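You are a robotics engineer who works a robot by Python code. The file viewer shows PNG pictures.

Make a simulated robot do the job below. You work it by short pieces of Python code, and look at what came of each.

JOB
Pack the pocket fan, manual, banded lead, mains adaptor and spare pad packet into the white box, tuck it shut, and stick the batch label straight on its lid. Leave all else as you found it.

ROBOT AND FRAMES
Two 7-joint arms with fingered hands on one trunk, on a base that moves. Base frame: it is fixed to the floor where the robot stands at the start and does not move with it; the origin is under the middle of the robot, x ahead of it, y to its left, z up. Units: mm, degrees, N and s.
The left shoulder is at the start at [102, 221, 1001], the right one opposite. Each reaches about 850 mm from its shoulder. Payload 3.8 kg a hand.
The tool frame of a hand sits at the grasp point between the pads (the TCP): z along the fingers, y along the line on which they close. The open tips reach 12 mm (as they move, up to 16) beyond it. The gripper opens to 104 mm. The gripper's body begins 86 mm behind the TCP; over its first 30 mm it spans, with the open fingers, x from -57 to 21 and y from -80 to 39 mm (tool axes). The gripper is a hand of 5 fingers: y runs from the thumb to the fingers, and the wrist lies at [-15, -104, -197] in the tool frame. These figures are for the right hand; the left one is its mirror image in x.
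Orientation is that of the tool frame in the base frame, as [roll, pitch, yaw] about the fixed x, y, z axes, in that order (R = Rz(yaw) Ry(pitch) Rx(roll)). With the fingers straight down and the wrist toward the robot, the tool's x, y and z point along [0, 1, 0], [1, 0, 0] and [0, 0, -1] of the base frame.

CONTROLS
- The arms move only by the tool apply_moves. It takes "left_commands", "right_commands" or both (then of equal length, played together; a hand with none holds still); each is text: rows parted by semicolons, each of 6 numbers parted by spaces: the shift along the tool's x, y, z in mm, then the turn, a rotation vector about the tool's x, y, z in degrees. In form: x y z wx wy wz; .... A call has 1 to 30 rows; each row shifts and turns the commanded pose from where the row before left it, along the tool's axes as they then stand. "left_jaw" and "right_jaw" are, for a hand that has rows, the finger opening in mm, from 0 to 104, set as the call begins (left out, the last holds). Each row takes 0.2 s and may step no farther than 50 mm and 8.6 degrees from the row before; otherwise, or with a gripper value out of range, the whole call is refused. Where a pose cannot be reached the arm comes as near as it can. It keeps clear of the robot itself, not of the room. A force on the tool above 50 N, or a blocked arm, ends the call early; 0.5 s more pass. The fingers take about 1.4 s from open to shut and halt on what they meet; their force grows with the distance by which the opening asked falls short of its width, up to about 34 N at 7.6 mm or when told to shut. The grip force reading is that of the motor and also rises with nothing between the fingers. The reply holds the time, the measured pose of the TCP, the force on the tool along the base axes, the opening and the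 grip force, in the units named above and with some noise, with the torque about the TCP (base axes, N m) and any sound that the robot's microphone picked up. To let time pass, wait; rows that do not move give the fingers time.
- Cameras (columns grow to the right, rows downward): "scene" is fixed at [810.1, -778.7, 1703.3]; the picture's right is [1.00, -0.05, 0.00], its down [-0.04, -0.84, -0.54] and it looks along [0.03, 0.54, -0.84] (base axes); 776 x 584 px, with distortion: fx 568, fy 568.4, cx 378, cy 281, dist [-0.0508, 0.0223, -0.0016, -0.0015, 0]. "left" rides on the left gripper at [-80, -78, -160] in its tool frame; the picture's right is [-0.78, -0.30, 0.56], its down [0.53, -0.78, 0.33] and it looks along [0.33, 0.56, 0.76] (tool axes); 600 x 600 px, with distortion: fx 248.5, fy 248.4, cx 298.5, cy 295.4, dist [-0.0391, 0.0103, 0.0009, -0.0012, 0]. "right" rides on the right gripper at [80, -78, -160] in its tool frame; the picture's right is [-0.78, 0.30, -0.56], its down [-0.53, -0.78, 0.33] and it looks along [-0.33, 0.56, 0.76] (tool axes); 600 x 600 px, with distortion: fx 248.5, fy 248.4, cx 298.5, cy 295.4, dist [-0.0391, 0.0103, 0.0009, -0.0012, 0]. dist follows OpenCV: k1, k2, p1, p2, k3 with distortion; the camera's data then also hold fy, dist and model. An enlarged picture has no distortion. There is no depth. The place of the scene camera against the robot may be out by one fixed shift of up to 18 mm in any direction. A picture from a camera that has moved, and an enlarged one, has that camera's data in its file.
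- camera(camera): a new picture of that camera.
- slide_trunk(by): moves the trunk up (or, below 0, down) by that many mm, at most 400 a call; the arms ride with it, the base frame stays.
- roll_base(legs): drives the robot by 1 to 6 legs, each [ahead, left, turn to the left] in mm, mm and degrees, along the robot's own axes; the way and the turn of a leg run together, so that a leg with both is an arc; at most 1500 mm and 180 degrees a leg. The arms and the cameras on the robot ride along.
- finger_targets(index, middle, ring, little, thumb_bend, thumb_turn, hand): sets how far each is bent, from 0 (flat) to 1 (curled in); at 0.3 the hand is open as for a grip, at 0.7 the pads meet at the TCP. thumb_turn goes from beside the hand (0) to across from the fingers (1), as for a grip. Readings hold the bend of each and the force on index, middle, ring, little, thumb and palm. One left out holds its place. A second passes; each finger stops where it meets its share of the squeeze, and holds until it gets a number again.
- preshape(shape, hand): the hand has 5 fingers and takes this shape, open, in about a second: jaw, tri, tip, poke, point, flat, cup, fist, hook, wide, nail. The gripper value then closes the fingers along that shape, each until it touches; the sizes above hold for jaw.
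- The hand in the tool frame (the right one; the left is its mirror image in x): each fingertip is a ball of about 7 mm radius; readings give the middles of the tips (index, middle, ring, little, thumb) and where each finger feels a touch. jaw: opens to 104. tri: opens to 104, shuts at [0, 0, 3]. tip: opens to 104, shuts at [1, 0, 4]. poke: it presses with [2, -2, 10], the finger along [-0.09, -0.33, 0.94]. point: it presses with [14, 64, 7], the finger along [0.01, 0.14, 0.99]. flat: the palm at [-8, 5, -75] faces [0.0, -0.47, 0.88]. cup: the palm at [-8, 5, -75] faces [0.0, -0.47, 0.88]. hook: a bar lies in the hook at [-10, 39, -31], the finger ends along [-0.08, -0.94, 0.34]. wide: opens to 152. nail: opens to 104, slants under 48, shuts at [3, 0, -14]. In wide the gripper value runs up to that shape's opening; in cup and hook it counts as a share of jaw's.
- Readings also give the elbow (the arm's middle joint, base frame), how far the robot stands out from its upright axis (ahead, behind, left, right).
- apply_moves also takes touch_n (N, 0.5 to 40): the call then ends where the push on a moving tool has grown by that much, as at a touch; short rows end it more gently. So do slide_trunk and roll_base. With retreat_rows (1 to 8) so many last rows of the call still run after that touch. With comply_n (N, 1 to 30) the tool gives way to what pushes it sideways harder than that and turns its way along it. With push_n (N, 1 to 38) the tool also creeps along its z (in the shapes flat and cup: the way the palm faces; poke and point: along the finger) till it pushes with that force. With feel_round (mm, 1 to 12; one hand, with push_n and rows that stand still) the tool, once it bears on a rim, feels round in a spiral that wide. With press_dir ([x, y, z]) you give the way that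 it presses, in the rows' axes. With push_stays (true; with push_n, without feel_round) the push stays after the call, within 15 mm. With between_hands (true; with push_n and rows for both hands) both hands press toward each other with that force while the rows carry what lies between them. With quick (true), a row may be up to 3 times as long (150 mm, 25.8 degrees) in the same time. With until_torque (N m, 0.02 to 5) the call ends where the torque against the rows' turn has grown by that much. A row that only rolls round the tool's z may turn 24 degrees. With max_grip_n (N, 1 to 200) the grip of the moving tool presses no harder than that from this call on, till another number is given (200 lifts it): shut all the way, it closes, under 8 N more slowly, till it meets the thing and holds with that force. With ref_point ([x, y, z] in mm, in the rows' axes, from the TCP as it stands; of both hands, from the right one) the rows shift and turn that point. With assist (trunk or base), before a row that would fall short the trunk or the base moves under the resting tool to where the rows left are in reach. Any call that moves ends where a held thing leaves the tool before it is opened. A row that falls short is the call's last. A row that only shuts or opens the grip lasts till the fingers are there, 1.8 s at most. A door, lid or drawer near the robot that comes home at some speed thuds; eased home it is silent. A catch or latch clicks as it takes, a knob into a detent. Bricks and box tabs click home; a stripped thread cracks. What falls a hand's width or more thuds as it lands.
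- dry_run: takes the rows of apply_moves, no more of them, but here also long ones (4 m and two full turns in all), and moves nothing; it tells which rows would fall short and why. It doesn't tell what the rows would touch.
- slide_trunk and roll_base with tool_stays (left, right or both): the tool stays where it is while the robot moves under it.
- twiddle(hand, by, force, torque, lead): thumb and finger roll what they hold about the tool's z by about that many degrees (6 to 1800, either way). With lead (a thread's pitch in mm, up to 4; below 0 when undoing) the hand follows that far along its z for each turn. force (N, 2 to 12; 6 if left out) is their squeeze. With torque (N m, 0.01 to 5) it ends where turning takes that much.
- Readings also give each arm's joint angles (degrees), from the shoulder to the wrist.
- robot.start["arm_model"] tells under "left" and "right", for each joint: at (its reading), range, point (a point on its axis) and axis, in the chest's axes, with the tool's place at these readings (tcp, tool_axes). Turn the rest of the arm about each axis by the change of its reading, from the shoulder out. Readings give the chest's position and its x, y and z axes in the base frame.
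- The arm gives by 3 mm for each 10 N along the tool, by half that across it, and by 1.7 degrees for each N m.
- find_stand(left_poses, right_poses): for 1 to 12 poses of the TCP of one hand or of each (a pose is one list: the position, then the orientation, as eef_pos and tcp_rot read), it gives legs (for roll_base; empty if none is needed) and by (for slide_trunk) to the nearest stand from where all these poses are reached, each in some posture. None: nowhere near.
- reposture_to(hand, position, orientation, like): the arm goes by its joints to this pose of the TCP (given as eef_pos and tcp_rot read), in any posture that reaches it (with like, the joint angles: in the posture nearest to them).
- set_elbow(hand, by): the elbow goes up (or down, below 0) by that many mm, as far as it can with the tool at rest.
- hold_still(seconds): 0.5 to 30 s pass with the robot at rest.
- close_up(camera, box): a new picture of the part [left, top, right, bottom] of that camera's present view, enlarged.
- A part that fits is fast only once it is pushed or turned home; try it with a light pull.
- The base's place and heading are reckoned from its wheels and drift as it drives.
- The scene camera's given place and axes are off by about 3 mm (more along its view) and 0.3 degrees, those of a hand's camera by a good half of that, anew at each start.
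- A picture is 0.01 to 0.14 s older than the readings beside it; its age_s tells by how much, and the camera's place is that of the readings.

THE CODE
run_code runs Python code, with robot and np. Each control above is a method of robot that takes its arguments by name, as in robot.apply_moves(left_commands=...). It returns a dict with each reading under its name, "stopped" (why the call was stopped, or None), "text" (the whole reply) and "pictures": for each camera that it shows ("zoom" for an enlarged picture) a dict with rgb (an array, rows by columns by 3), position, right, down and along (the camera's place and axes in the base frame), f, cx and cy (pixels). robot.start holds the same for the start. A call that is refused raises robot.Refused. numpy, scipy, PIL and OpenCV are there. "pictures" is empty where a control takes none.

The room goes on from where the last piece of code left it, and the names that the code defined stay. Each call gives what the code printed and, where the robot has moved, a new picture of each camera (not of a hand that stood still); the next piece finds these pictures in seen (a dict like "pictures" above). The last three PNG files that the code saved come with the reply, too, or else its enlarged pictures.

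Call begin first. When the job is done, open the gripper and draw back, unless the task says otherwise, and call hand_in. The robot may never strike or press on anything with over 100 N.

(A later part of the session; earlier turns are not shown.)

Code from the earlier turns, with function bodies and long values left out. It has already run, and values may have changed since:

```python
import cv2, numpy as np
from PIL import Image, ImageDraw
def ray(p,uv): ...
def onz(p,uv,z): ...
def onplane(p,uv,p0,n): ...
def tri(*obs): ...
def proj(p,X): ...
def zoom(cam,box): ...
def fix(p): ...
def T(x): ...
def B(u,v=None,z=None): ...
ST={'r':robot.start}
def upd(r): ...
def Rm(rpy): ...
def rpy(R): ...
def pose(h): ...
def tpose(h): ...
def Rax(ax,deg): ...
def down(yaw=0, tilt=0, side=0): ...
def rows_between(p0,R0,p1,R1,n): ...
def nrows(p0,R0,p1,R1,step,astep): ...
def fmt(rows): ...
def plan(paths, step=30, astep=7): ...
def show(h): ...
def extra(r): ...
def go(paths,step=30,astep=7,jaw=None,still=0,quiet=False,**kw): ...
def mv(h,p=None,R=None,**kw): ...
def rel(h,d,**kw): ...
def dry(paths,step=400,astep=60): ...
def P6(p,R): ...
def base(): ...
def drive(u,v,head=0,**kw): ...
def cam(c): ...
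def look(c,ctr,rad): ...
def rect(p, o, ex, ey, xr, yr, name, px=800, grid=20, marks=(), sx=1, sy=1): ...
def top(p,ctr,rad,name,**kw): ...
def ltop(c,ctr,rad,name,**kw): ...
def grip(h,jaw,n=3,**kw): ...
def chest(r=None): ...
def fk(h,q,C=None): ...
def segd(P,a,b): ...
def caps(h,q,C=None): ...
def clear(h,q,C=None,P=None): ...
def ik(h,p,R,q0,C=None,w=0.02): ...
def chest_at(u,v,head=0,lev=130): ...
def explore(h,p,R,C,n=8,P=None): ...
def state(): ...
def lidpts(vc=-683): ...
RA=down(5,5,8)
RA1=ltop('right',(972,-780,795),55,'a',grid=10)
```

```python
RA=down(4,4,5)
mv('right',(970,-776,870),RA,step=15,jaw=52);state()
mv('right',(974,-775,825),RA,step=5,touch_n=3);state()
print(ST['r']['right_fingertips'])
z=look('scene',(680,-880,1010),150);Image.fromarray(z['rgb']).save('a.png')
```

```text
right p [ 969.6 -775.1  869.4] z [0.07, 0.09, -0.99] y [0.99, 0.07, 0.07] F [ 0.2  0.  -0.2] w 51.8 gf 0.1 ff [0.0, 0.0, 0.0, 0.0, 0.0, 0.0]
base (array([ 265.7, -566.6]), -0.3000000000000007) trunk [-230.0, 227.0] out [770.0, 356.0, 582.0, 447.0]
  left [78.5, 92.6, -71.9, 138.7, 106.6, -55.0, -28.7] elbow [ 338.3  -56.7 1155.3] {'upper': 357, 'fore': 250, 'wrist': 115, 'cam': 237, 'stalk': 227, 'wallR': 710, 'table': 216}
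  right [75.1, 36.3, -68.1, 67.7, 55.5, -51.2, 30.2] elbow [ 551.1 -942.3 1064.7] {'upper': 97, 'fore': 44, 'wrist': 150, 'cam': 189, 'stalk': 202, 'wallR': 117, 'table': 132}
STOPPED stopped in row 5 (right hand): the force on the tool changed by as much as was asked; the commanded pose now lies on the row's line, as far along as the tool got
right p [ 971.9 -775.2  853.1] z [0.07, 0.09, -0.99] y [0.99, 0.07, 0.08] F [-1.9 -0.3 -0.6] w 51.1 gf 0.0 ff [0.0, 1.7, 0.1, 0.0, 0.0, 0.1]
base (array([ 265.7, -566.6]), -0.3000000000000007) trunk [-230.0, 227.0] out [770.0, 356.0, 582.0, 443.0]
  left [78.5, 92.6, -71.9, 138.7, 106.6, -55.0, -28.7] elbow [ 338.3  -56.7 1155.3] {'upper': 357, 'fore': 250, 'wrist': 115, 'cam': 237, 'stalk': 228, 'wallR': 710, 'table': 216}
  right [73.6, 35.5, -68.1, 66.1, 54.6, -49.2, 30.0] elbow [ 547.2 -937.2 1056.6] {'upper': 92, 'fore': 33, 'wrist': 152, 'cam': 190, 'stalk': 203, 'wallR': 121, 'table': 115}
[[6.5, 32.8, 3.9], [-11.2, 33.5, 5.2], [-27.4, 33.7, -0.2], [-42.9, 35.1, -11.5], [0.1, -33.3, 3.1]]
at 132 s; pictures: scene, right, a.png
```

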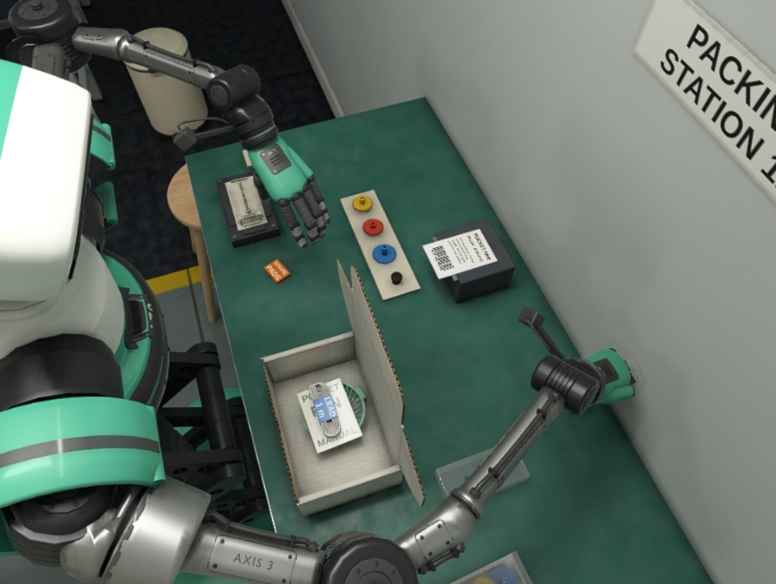

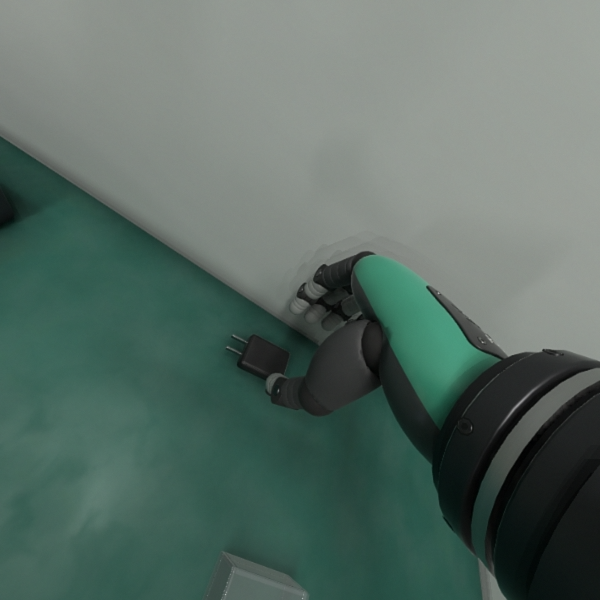

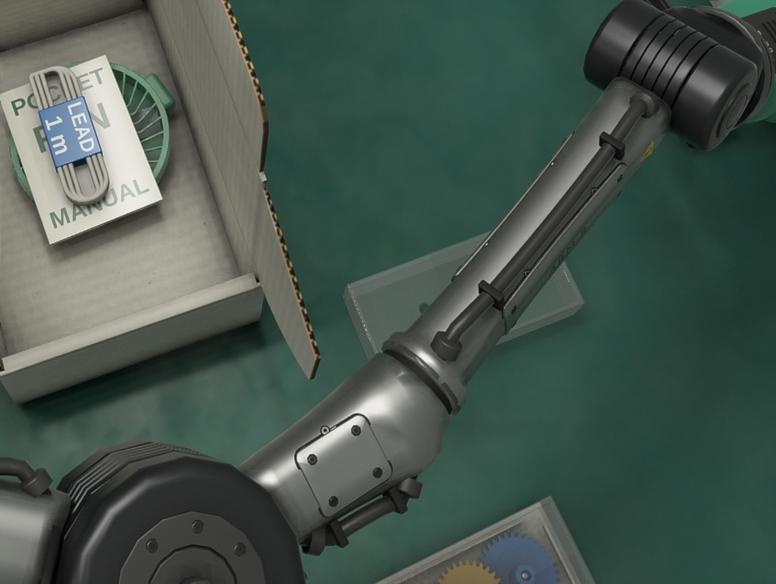

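```python
tc=ST['r'].get('right_touch');print(tc)
p,R=tpose('right')
for t_ in tc or []:
    if t_ is not None: print(p+R@np.array(t_))
mv('right',(960,-775,853),down(4,7,5),step=5,still=1)
RA2=ltop('right',(972,-780,797),55,'a',grid=10)
print('edge',T(onz(cam('right'),(150,233),780)))
```

```text
[None, [-10.7, 63.3, -35.2], None, None, None]
[1033.2 -784.8  892. ]
right p [ 959.2 -775.   852.1] z [0.1, 0.1, -0.99] y [0.99, 0.07, 0.11] F [ 0.2  0.7 -0.2] w 51.4 gf 0.0 ff [0.1, 0.0, 0.1, 0.0, 0.1, 0.0]
edge [1023.4 -614.   780. ]
at 133 s; pictures: scene, right, a.png
```

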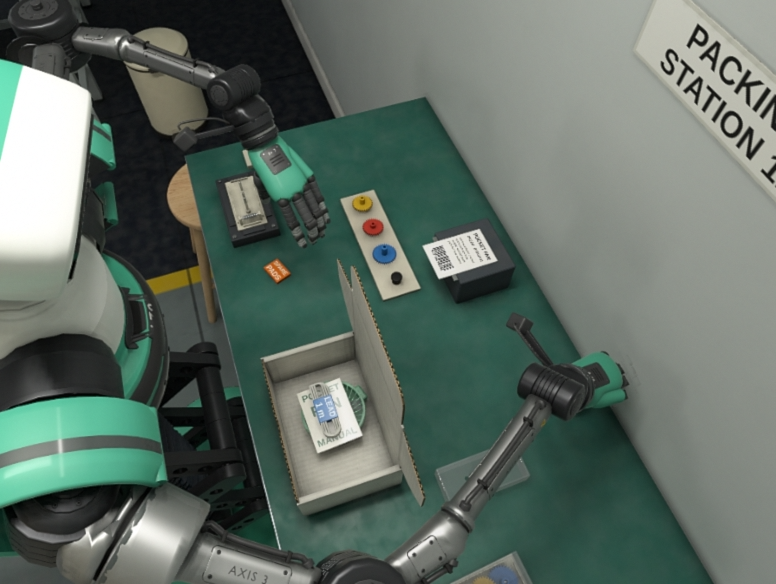

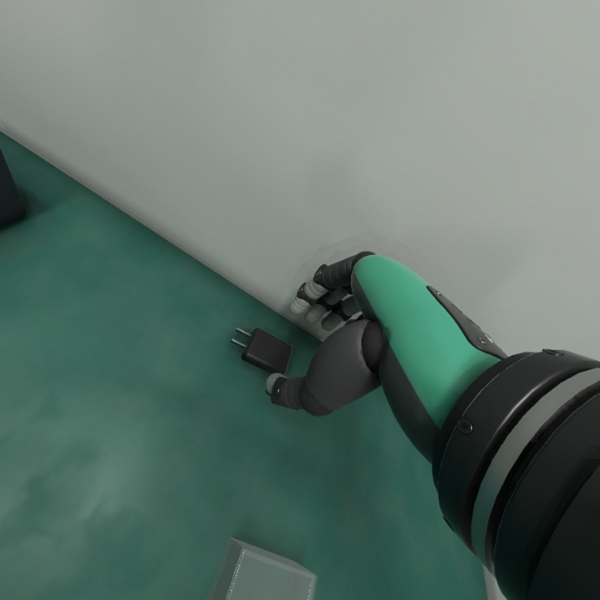

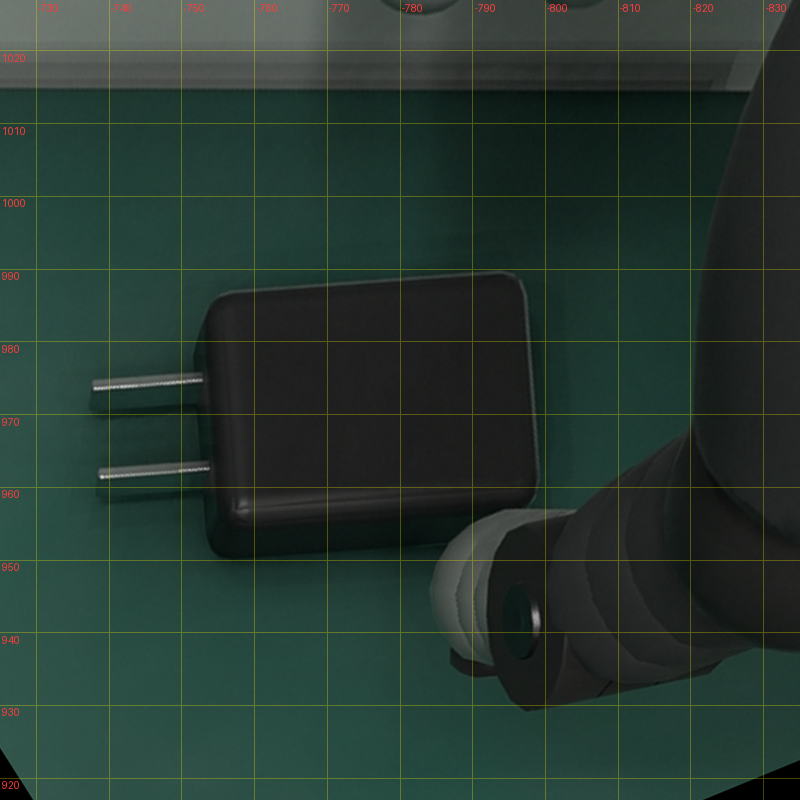

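```python
RA=down(4,5,4)
mv('right',(968,-773,825),RA,step=5,touch_n=3);state()
r=mv('right',(968,-773,788),RA,step=3,touch_n=2.5);state()
print(r.get('right_touch'))
z=look('left',(680,-880,1010),150);Image.fromarray(z['rgb']).save('a.png')
RA3=ltop('right',(972,-780,795),55,'b',grid=10)
```

```text
right p [ 968.9 -771.8  824.6] z [0.08, 0.08, -0.99] y [0.99, 0.07, 0.09] F [-0.9  0.9  0.3] w 51.4 gf 0.1 ff [0.0, 0.1, 0.1, 0.0, 0.0, 0.0]
base (array([ 265.7, -566.6]), -0.3000000000000007) trunk [-230.0, 227.0] out [768.0, 356.0, 582.0, 440.0]
  left [78.5, 92.6, -71.9, 138.7, 106.6, -55.0, -28.7] elbow [ 338.3  -56.7 1155.3] {'upper': 357, 'fore': 250, 'wrist': 115, 'cam': 237, 'stalk': 227, 'wallR': 710, 'table': 216}
  right [71.1, 34.9, -68.7, 65.9, 50.9, -46.3, 31.9] elbow [ 547.5 -933.4 1046.8] {'upper': 87, 'fore': 15, 'wrist': 146, 'cam': 186, 'stalk': 199, 'wallR': 124, 'table': 90}
STOPPED stopped in row 13 (right hand): the force on the tool changed by as much as was asked; the commanded pose now lies on the row's line, as far along as the tool got
right p [ 968.3 -772.6  795.4] z [0.08, 0.08, -0.99] y [0.99, 0.07, 0.09] F [-0.9  0.4  0.6] w 51.5 gf 0.1 ff [0.0, 0.0, 0.0, 0.0, 0.6, 0.1]
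base (array([ 265.7, -566.6]), -0.3000000000000007) trunk [-230.0, 227.0] out [768.0, 356.0, 582.0, 432.0]
  left [78.5, 92.6, -71.9, 138.7, 106.6, -55.0, -28.7] elbow [ 338.3  -56.7 1155.3] {'upper': 357, 'fore': 250, 'wrist': 115, 'cam': 237, 'stalk': 228, 'wallR': 710, 'table': 216}
  right [68.7, 33.1, -68.8, 62.3, 49.9, -42.8, 31.2] elbow [ 546.1 -927.9 1034.9] {'upper': 79, 'fore': -3, 'wrist': 147, 'cam': 188, 'stalk': 201, 'wallR': 132, 'table': 59}
[None, None, None, None, [-2.0, -37.1, 11.8]]
at 137 s; pictures: scene, right, a.png, b.png
```

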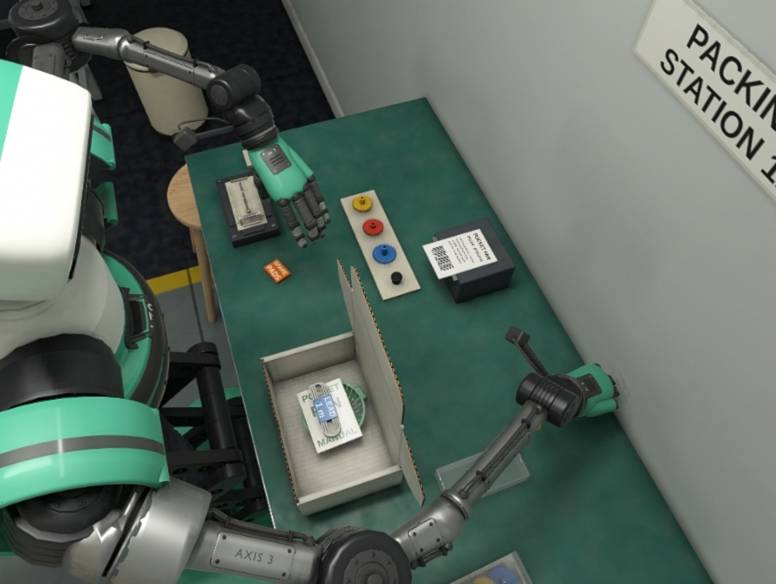

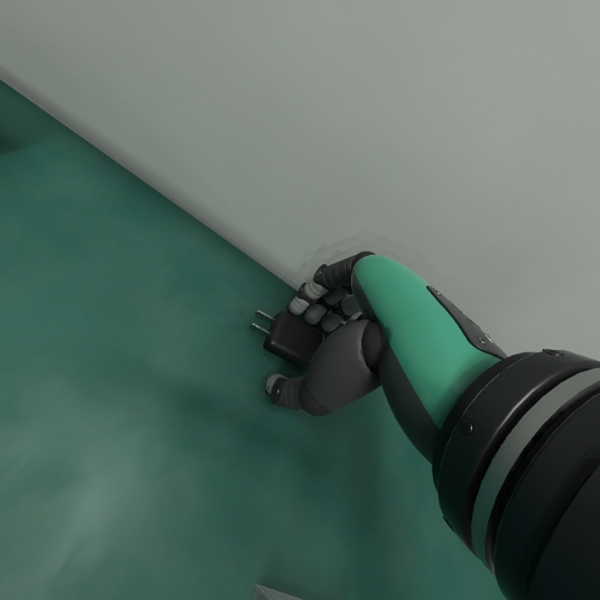

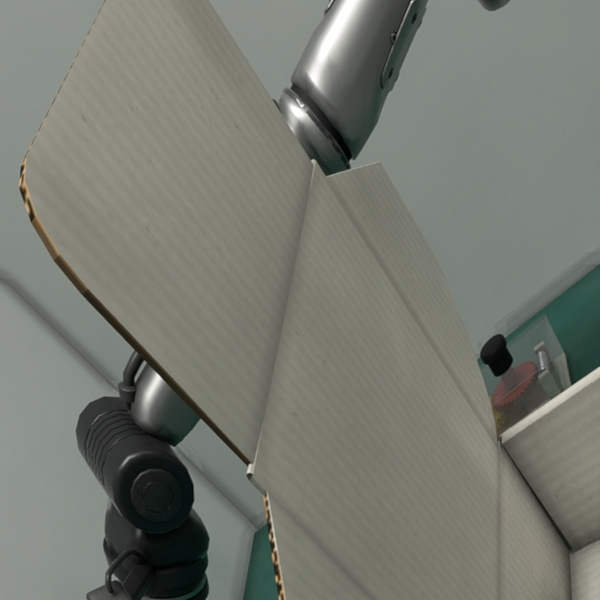

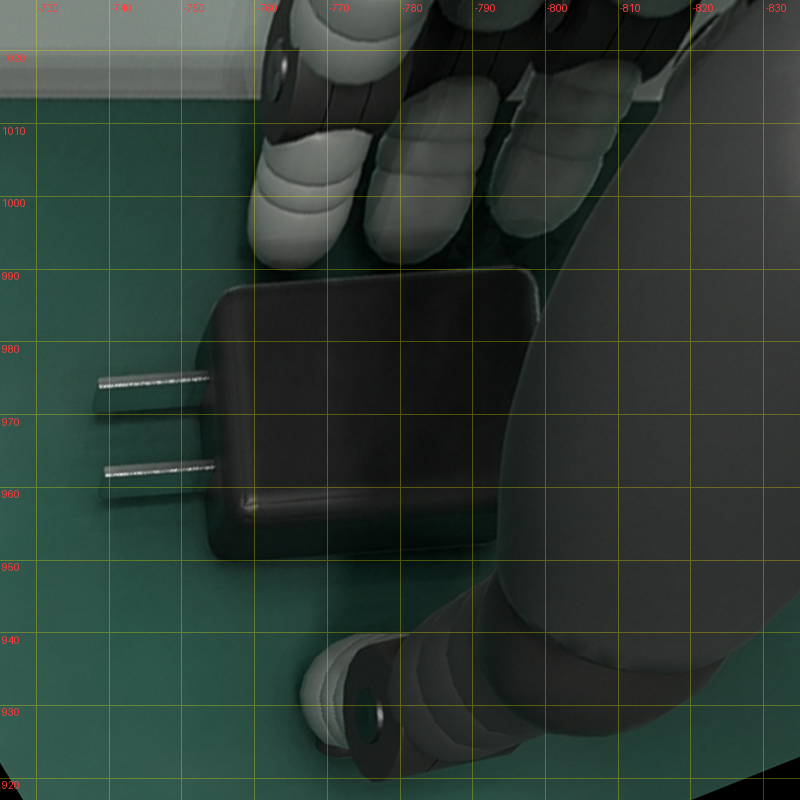

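```python
grip('right',15,n=6,max_grip_n=12)
mv('right',(960,-775,840),RA,step=8,still=1)
print(ST['r'].get('right_touch'))
mv('right',(935,-790,950),RA,step=20);state()
```

```text
right p [ 967.8 -774.5  795.9] z [0.09, 0.07, -0.99] y [0.99, 0.07, 0.09] F [-0.9  0.2  0.7] w 27.5 gf 11.6 ff [6.8, 3.5, 1.9, 0.0, 12.1, 0.0]
  tips [[6.8, 19.1, 3.8], [-11.4, 20.3, 3.5], [-27.7, 20.1, 1.0], [-42.9, 15.7, -12.5], [0.9, -24.1, 3.6]] touch [[7.2, 16.1, 3.9], [-10.6, 15.1, 2.2], [-27.3, 14.7, 0.4], None, [0.1, -17.7, 3.0]] None
right p [ 959.9 -774.   841.1] z [0.09, 0.07, -0.99] y [0.99, 0.07, 0.09] F [-0.4 -0.7  0.5] w 27.5 gf 12.1 ff [6.3, 3.6, 2.5, 0.0, 12.4, 0.0]
[[6.1, 15.2, 3.6], [-10.7, 15.4, 3.2], [-26.9, 15.7, -0.5], None, [-0.4, -18.1, 3.3]]
right p [ 935.2 -790.3  946.8] z [0.08, 0.08, -0.99] y [0.99, 0.07, 0.08] F [-0.8  0.4  0.1] w 26.9 gf 12.1 ff [6.2, 3.8, 1.8, 0.0, 11.9, 0.1]
base (array([ 265.7, -566.6]), -0.3000000000000007) trunk [-230.0, 227.0] out [727.0, 356.0, 582.0, 486.0]
  left [78.6, 92.7, -71.9, 138.7, 106.6, -55.0, -28.7] elbow [ 336.9  -54.8 1153.2] {'upper': 357, 'fore': 250, 'wrist': 116, 'cam': 237, 'stalk': 228, 'wallR': 711, 'table': 216}
  right [77.7, 45.3, -63.5, 83.0, 56.5, -61.4, 33.1] elbow [ 529.4 -978.  1089.9] {'upper': 144, 'fore': 74, 'wrist': 121, 'cam': 151, 'stalk': 164, 'wallR': 79, 'table': 212}
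at 143 s; pictures: scene, right
```

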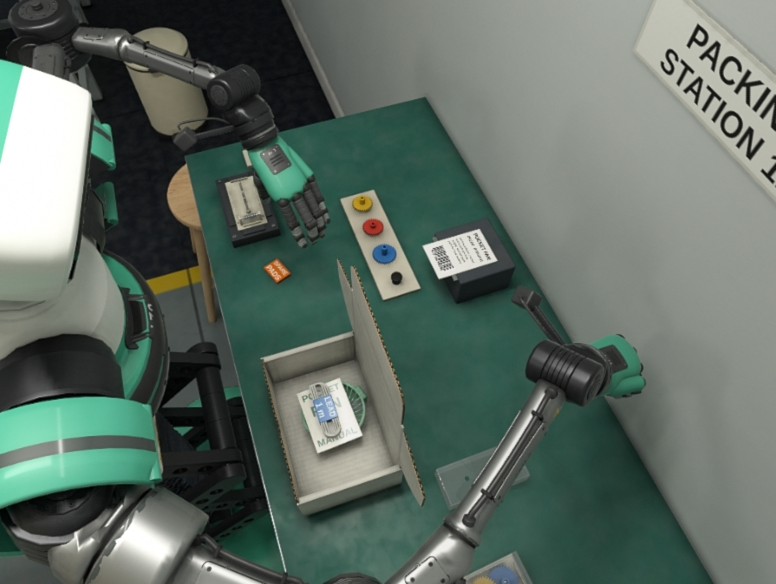

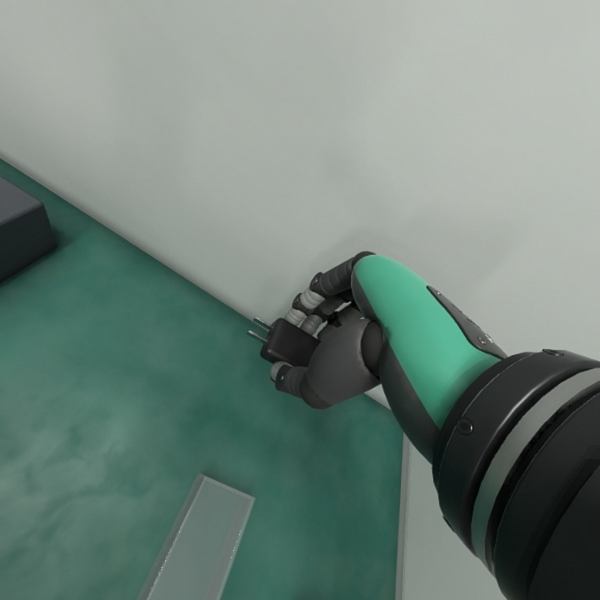

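```python
drive(255,-470,0,tool_stays='right');state()
for p in [(860,-850,1050),(720,-870,1060)]:
    mv('right',p,down(8,5,0),step=25);state()
```

```text
base (array([ 257.5, -469.4]), -0.3000000000000007) None
base (array([ 257.5, -469.4]), -0.3000000000000007) trunk [-229.0, 227.0] out [739.0, 358.0, 582.0, 501.0]
  left [78.5, 92.7, -71.9, 138.7, 106.6, -55.0, -28.7] elbow [ 326.    41.2 1154.8] {'upper': 409, 'fore': 333, 'wrist': 207, 'cam': 312, 'stalk': 312, 'wallR': 808, 'table': 216}
  right [76.3, 50.4, -59.1, 74.1, 65.7, -57.9, 17.0] elbow [ 499.1 -902.1 1090.9] {'upper': 135, 'fore': 40, 'wrist': 122, 'cam': 152, 'stalk': 165, 'wallR': 157, 'table': 212}
right p [ 858.7 -849.6 1050.8] z [0.09, 0.01, -1.0] y [0.99, 0.13, 0.09] F [-0.4  0.1 -0.2] w 26.6 gf 11.9 ff [6.9, 3.4, 1.5, 0.0, 11.7, 0.1]
base (array([ 257.5, -469.4]), -0.3000000000000007) trunk [-229.0, 227.0] out [662.0, 358.0, 582.0, 549.0]
  left [78.5, 92.6, -71.9, 138.7, 106.6, -55.0, -28.7] elbow [ 329.1   42.2 1156.8] {'upper': 409, 'fore': 332, 'wrist': 207, 'cam': 312, 'stalk': 311, 'wallR': 807, 'table': 216}
  right [79.3, 66.7, -52.0, 89.7, 74.2, -69.2, 11.0] elbow [ 442.2 -950.5 1124.7] {'upper': 217, 'fore': 120, 'wrist': 137, 'cam': 117, 'stalk': 130, 'wallR': 107, 'table': 290}
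right p [ 720.9 -870.9 1061.8] z [0.08, 0.01, -1.0] y [0.99, 0.14, 0.09] F [ 0.   1.  -0.5] w 26.8 gf 11.8 ff [5.8, 3.8, 2.3, 0.0, 12.0, 0.0]
base (array([ 257.5, -469.4]), -0.3000000000000007) trunk [-229.0, 227.0] out [524.0, 358.0, 582.0, 578.0]
  left [78.6, 92.6, -71.9, 138.7, 106.6, -55.0, -28.7] elbow [ 329.1   42.2 1156.8] {'upper': 409, 'fore': 332, 'wrist': 207, 'cam': 312, 'stalk': 312, 'wallR': 807, 'table': 217}
  right [71.7, 98.6, -49.3, 116.5, 91.3, -60.5, 13.3] elbow [ 290.6 -985.8 1175.9] {'upper': 305, 'fore': 161, 'wrist': 82, 'cam': 100, 'stalk': 113, 'wallR': 74, 'table': 316}
at 150 s; pictures: scene, right, left
```

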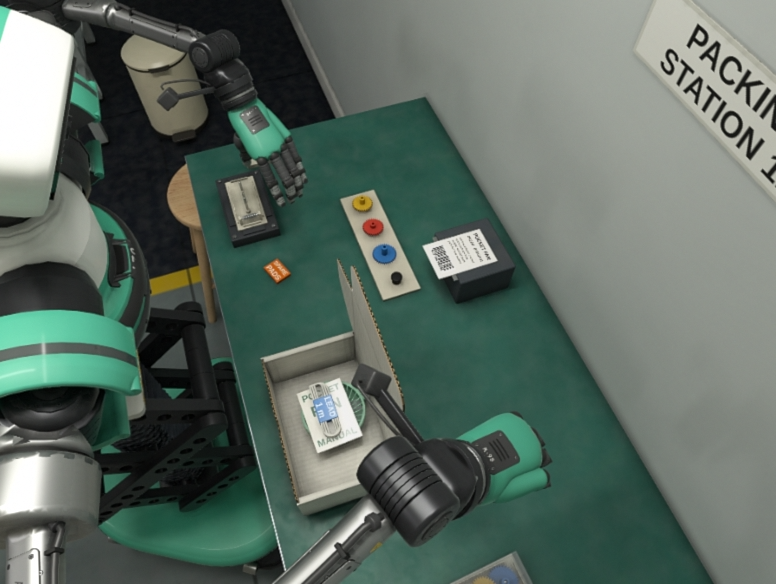

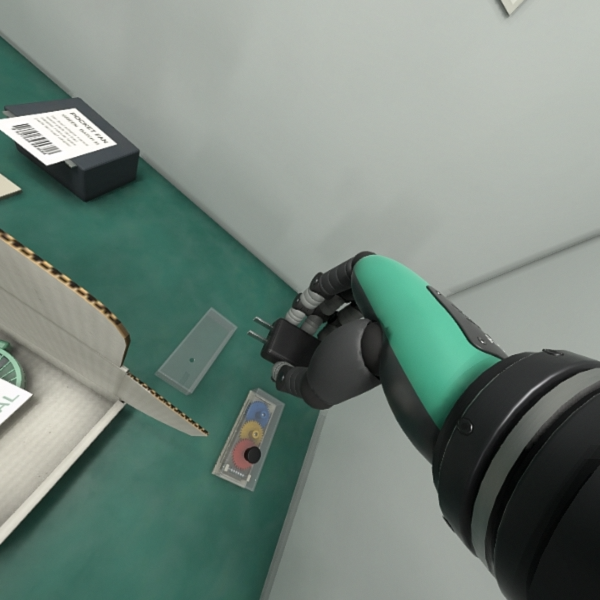

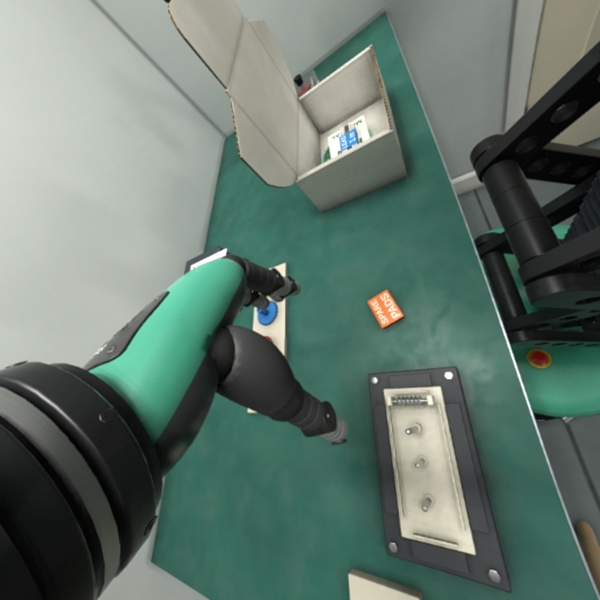

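```python
drive(100,-470,0);state();show('right')
RA=down(4,5,4)
mv('right',(565,-760,950),RA,step=20);state()
RB5=ltop('right',(571,-680,823),90,'a',grid=10)
```

```text
base (array([ 100.9, -473.6]), 0.0) None
base (array([ 100.9, -473.6]), 0.0) trunk [-229.0, 227.0] out [525.0, 382.0, 582.0, 578.0]
  left [78.6, 92.7, -71.9, 138.7, 106.6, -55.0, -28.7] elbow [ 168.4   42.5 1157.4] {'upper': 540, 'fore': 398, 'wrist': 281, 'cam': 413, 'stalk': 386, 'wallR': 807, 'table': 217}
  right [71.7, 98.6, -49.3, 116.5, 91.3, -60.5, 13.3] elbow [ 132.6 -985.4 1176.7] {'upper': 464, 'fore': 249, 'wrist': 124, 'cam': 206, 'stalk': 218, 'wallR': 74, 'table': 316}
right p [ 561.6 -872.6 1061. ] z [0.08, 0.01, -1.0] y [0.99, 0.14, 0.08] F [ 0.   0.  -0.5] w 27.6 gf 11.7 ff [6.5, 4.0, 1.1, 0.1, 11.8, 0.0]
right p [ 564.2 -759.3  949.5] z [0.09, 0.07, -0.99] y [0.99, 0.07, 0.09] F [-0.5 -0.4 -1. ] w 26.5 gf 11.7 ff [6.8, 3.5, 1.1, 0.0, 11.6, 0.0]
base (array([ 101. , -473.6]), 0.0) trunk [-229.0, 227.0] out [525.0, 382.0, 582.0, 580.0]
  left [78.6, 92.7, -71.8, 138.7, 106.6, -55.0, -28.7] elbow [ 168.4   42.5 1157.4] {'upper': 540, 'fore': 399, 'wrist': 281, 'cam': 413, 'stalk': 387, 'wallR': 808, 'table': 218}
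  right [61.6, 89.4, -56.8, 130.1, 61.5, -53.1, 46.6] elbow [ 177.7 -985.1 1148.4] {'upper': 450, 'fore': 177, 'wrist': 67, 'cam': 167, 'stalk': 164, 'wallR': 75, 'table': 214}
at 154 s; pictures: scene, right, left, a.png
```

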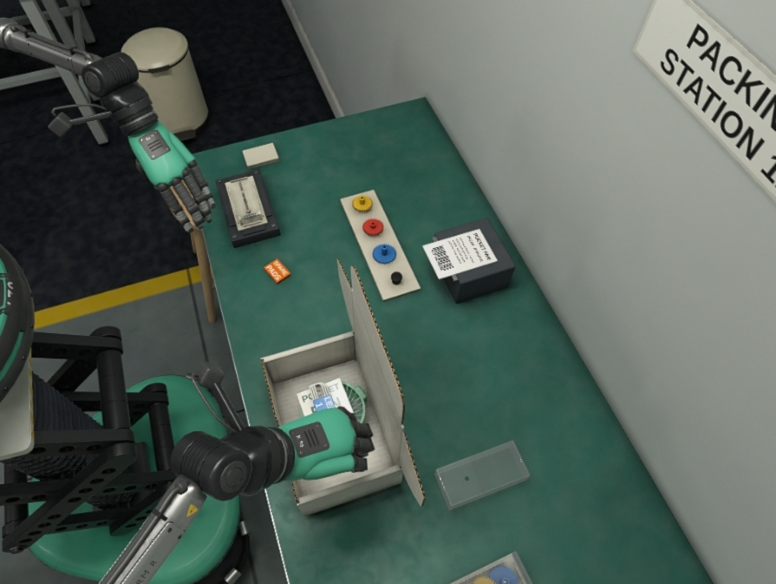

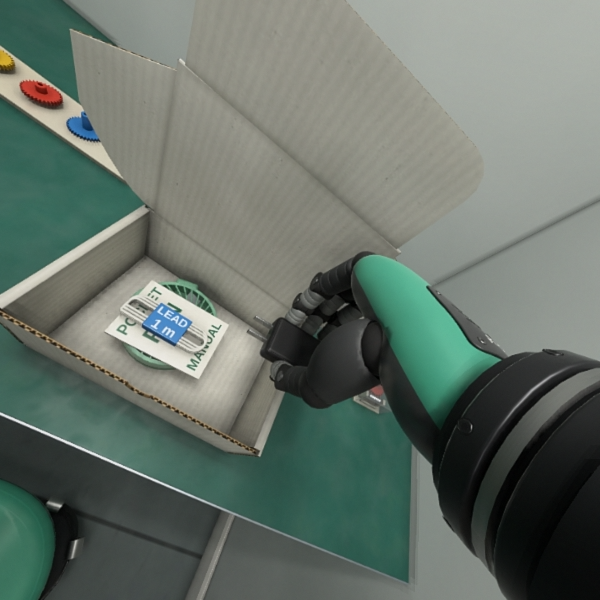

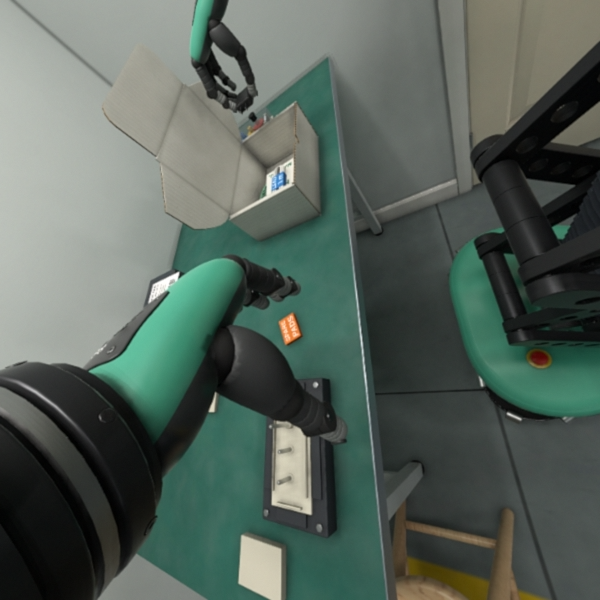

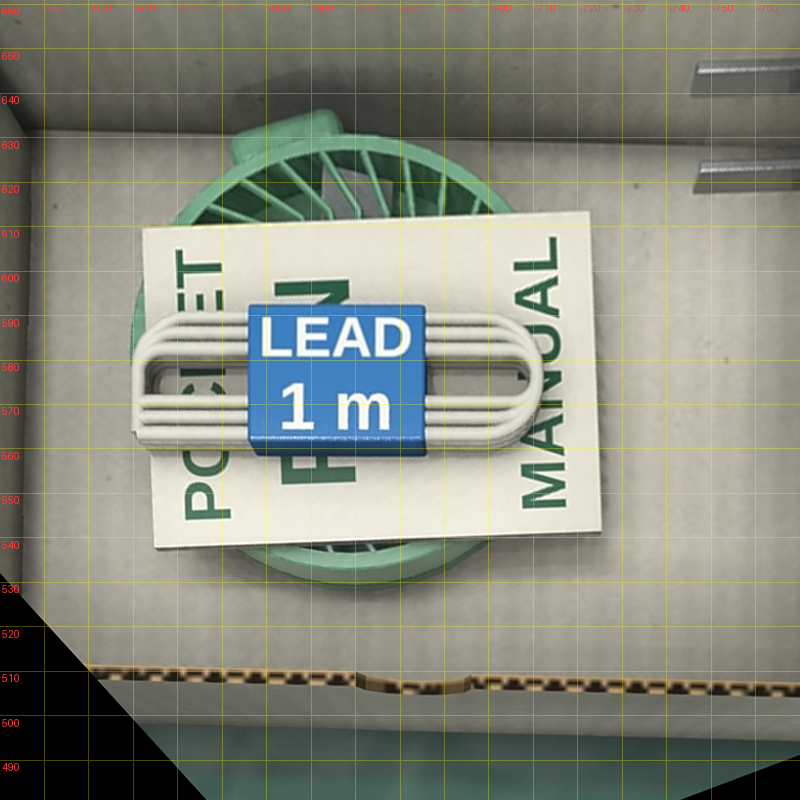

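```python
RA=down(0,5,4)
mv('right',(572,-664,900),RA,step=20);state()
mv('right',(578,-664,858),RA,step=8)
r=mv('right',(578,-664,830),RA,step=2,touch_n=1.5)
print(r.get('right_touch'))
RB6=look('right',(578,-664,835),70);Image.fromarray(RB6['rgb']).save('a.png')
```

```text
right p [ 573.1 -664.3  901. ] z [0.08, 0.07, -0.99] y [1.0, 0.0, 0.08] F [ 0.2 -0.6 -0.2] w 27.0 gf 12.0 ff [6.9, 3.9, 1.0, 0.1, 11.7, 0.0]
base (array([ 101. , -473.6]), 0.0) trunk [-229.0, 227.0] out [533.0, 382.0, 581.0, 555.0]
  left [78.4, 92.6, -72.0, 138.7, 106.5, -54.9, -28.7] elbow [ 167.6   40.7 1155.2] {'upper': 540, 'fore': 399, 'wrist': 281, 'cam': 414, 'stalk': 387, 'wallR': 809, 'table': 217}
  right [60.3, 68.6, -62.9, 130.7, 39.6, -68.2, 65.7] elbow [ 256.1 -955.7 1084.6] {'upper': 364, 'fore': 165, 'wrist': 58, 'cam': 152, 'stalk': 154, 'wallR': 105, 'table': 165}
right p [ 577.6 -663.1  858.4] z [0.09, 0.08, -0.99] y [1.0, -0.01, 0.09] F [ 0.3  0.9 -0.5] w 27.7 gf 11.0 ff [6.0, 4.0, 1.3, 0.0, 11.4, 0.0]
STOPPED stopped in row 10 (right hand): the force on the tool changed by as much as was asked; the commanded pose now lies on the row's line, as far along as the tool got
right p [ 578.6 -663.3  841.5] z [0.09, 0.07, -0.99] y [1.0, -0.0, 0.09] F [ 0.3 -0.6 -0.3] w 27.0 gf 12.1 ff [6.0, 3.5, 1.8, 0.0, 11.4, 0.0]
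[[7.2, 16.5, 4.4], [-11.3, 14.7, 3.3], [-27.1, 14.9, 0.4], None, [0.4, -18.4, 3.1]]
at 160 s; pictures: scene, right, a.png
```

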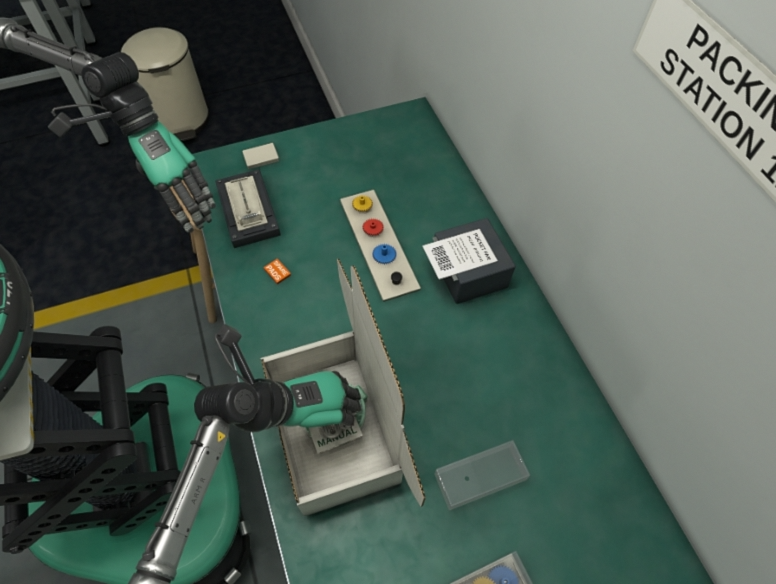

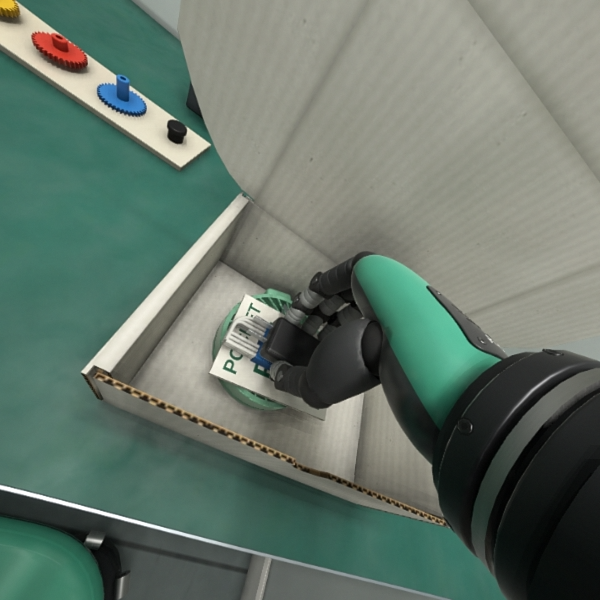

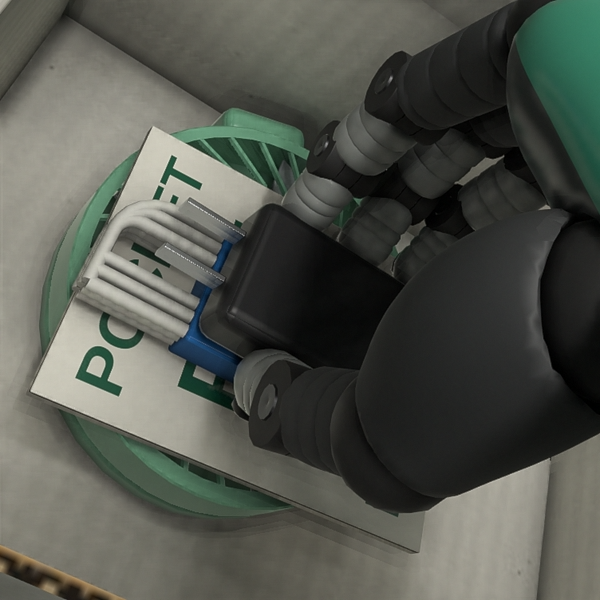

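```python
grip('right',48,n=3)
go({'right':[((577,-664,880),RA),((565,-670,930),RA),((520,-830,960),down(10))]},step=18);state()
r=upd(robot.preshape(shape='nail',hand='left'));print(r['left_fingertips'],r['left_gripper_width'])
RP=down(19.5)
dry({'left':[((560,-350,900),down(-30)),((570,-352,860),RP),((570,-352,784),RP),((570,-352,920),RP),((585,-752,920),down(0)),((585,-752,790),down(0))]})
```

```text
right p [ 578.6 -663.2  841.3] z [0.09, 0.07, -0.99] y [1.0, -0.0, 0.09] F [-0.8 -0.3 -0.4] w 44.4 gf 0.0 ff [0.1, 0.1, 0.1, 0.0, 0.1, 0.1]
  tips [[6.0, 31.7, 4.0], [-10.5, 31.1, 4.5], [-25.9, 31.0, 0.5], [-43.0, 33.3, -11.7], [-0.5, -32.3, 2.6]] touch None None
right p [ 520.9 -832.2  960.2] z [0.0, 0.0, -1.0] y [0.98, 0.18, 0.01] F [-0.5  0.4  0.4] w 44.4 gf 0.1 ff [0.1, 0.0, 0.1, 0.0, 0.1, 0.0]
base (array([ 100.9, -473.6]), 0.0) trunk [-230.0, 226.0] out [492.0, 382.0, 581.0, 580.0]
  left [77.8, 92.3, -72.7, 138.3, 105.8, -54.3, -28.9] elbow [ 165.9   41.4 1159.9] {'upper': 543, 'fore': 398, 'wrist': 280, 'cam': 413, 'stalk': 386, 'wallR': 808, 'table': 216}
  right [65.2, 103.2, -60.9, 128.2, 81.3, -48.4, 21.6] elbow [ 112.1 -981.2 1192.8] {'upper': 466, 'fore': 219, 'wrist': 112, 'cam': 203, 'stalk': 203, 'wallR': 76, 'table': 227}
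[[0.1, 57.6, 1.8], [8.5, -4.0, -41.9], [25.0, -7.0, -53.3], [36.0, -8.5, -57.0], [-0.6, -60.0, 0.2]] 97.2
left hand would fall short: row 6, 7 (row 6: joint 2 at its end (1 is at the shoulder); short by 23.0 mm and 1.0 degrees; no clear posture reaches the last pose from here; it does with the base 0.0 mm ahead and -100.0 to the left; it does with the tool turned by [-7.0, -13.0, 0.0] degrees about the base axes; with assist the robot looks for a place from which the rows are in reach)
left fingertips at the last pose, as now bent (base frame): [[831.0, -535.0, 788.0], [770.0, -544.0, 837.0], [762.0, -530.0, 845.0], [758.0, -519.0, 852.0], [719.0, -569.0, 789.0]]
at 167 s; pictures: scene, right, left
```

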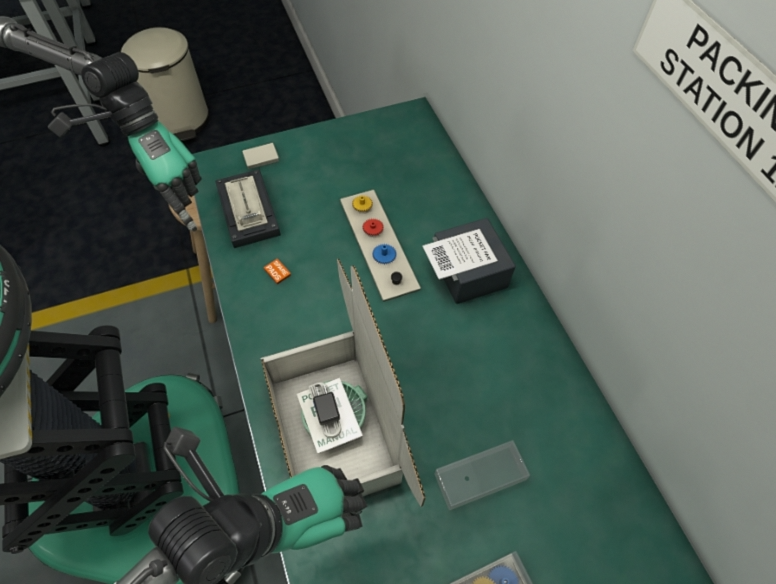

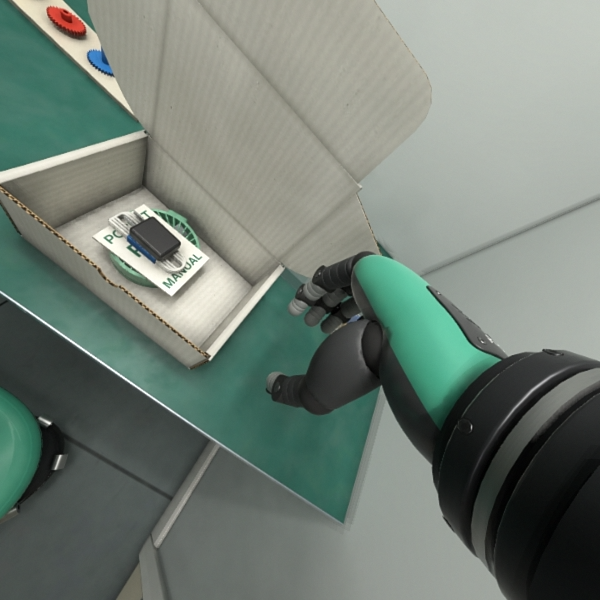

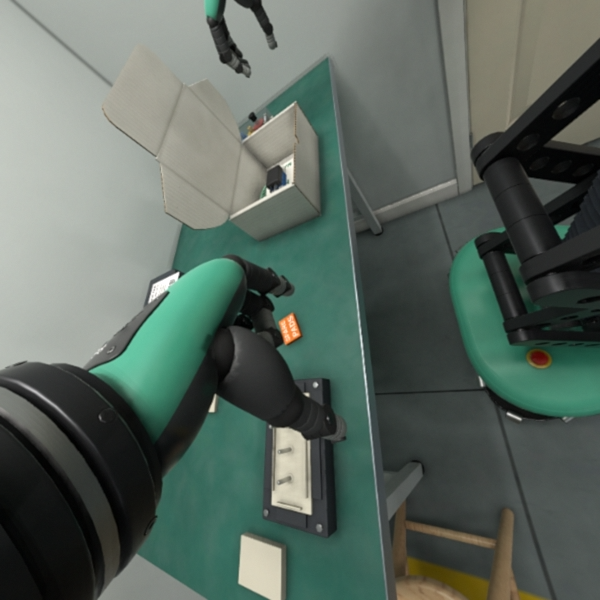

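```python
go({'left':[((560,-350,900),down(-30)),((570,-352,840),RP)]},jaw=42,step=25)
print(ST['r']['left_fingertips'],ST['r']['left_joint angles'])
LP2=ltop('left',(570,-352,787),50,'a',grid=10)
dry({'left':[((570,-352,920),RP),((575,-600,920),down(-25)),((586,-748,920),down(-25)),((586,-748,787),down(-25))]})
```

```text
left p [ 569.8 -352.9  838.9] z [-0.0, -0.0, -1.0] y [0.94, 0.33, -0.0] F [-1.   0.1  0.7] w 42.5 gf 0.0 ff [0.0, 0.1, 0.0, 0.0, 0.0, 0.0]
[[-0.6, 28.5, -13.9], [8.1, -3.2, -47.5], [24.5, -7.4, -54.6], [36.2, -7.5, -61.3], [-0.5, -28.9, -15.0]] [67.4, 45.2, -80.2, 120.2, 29.0, -91.7, 92.3]
every row is in reach
left fingertips at the last pose, as now bent (base frame): [[804.0, -551.0, 801.0], [774.0, -537.0, 835.0], [773.0, -521.0, 843.0], [774.0, -510.0, 849.0], [748.0, -543.0, 803.0]]
at 173 s; pictures: scene, left, a.png
```

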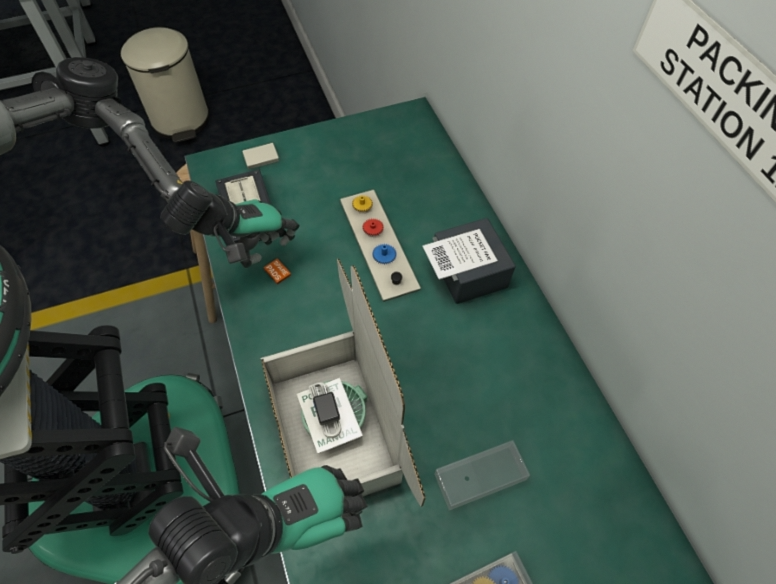

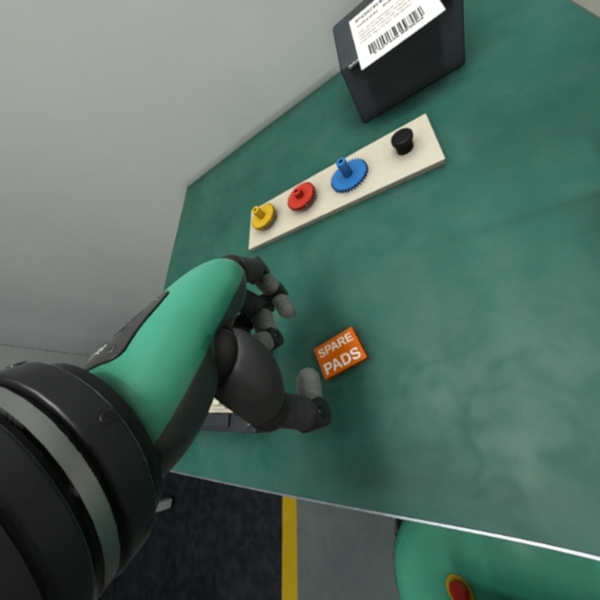

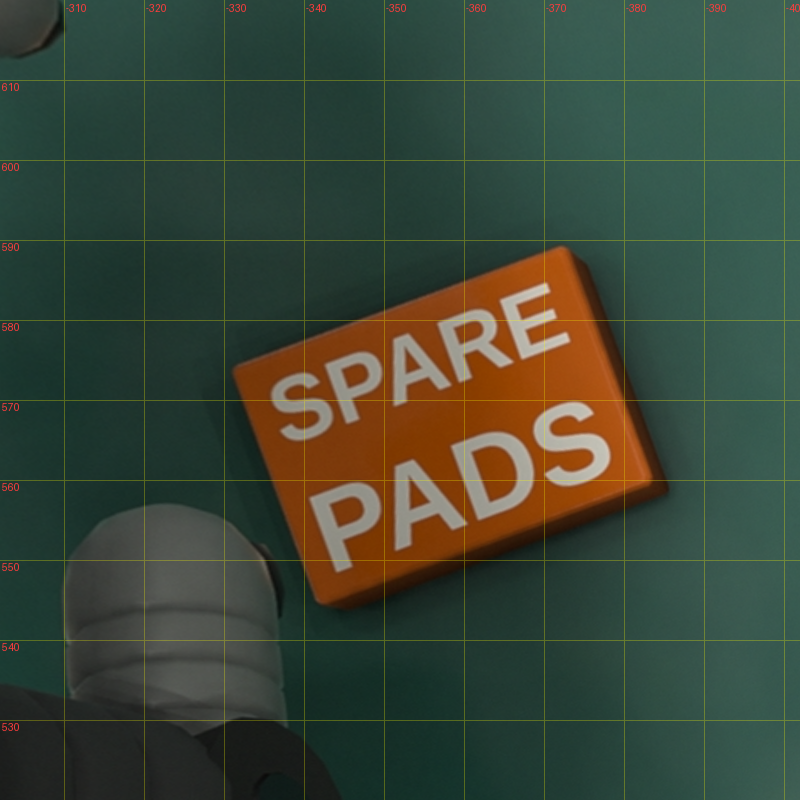

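```python
mv('left',(567,-357,792),RP,step=12)
r=mv('left',(567,-357,765),RP,step=3,touch_n=2.5);print(r.get('left_touch'))
grip('left',0,n=6,max_grip_n=6,push_n=3)
rel('left',(0,0,40),step=8,still=2)
print(ST['r']['left_fingertips'],ST['r'].get('left_touch'))
```

```text
left p [ 564.6 -357.7  792.5] z [-0.0, -0.0, -1.0] y [0.94, 0.33, -0.0] F [ 0.7 -0.6 -0.4] w 42.5 gf 0.2 ff [0.0, 0.0, 0.0, 0.0, 0.0, 0.0]
STOPPED stopped in row 9 (left hand): the force on the tool changed by as much as was asked; the commanded pose now lies on the row's line, as far along as the tool got
left p [ 568.7 -355.3  773. ] z [0.0, 0.01, -1.0] y [0.94, 0.34, 0.01] F [ 1.1 -0.8  1.3] w 42.6 gf 0.1 ff [1.0, 0.0, 0.0, 0.0, 0.1, 0.1]
[[-5.1, 25.6, -6.0], None, None, None, None]
left p [ 566.5 -355.6  773.3] z [0.0, 0.01, -1.0] y [0.94, 0.34, 0.01] F [-0.4 -0.2  0.5] w 27.6 gf 6.3 ff [7.3, 0.1, 0.0, 0.0, 6.3, 0.1]
  tips [[-2.7, 20.7, -14.3], [7.7, -1.9, -59.2], [25.3, -4.0, -66.6], [36.5, -5.4, -69.8], [-2.2, -22.4, -14.7]] touch [[-2.6, 15.5, -10.7], None, None, None, [-1.8, -16.5, -12.3]] None
left p [ 567.  -355.7  813.4] z [0.0, 0.01, -1.0] y [0.94, 0.34, 0.01] F [ 0.7  0.4 -0.2] w 26.8 gf 6.3 ff [6.0, 0.0, 0.0, 0.0, 5.9, 0.1]
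[[-2.8, 20.1, -12.4], [7.7, -1.9, -59.2], [25.3, -4.0, -66.6], [36.5, -5.4, -69.8], [-2.2, -22.4, -14.7]] [[-1.4, 16.6, -13.2], None, None, None, [-0.8, -15.9, -10.8]]
at 180 s; pictures: scene, left
```

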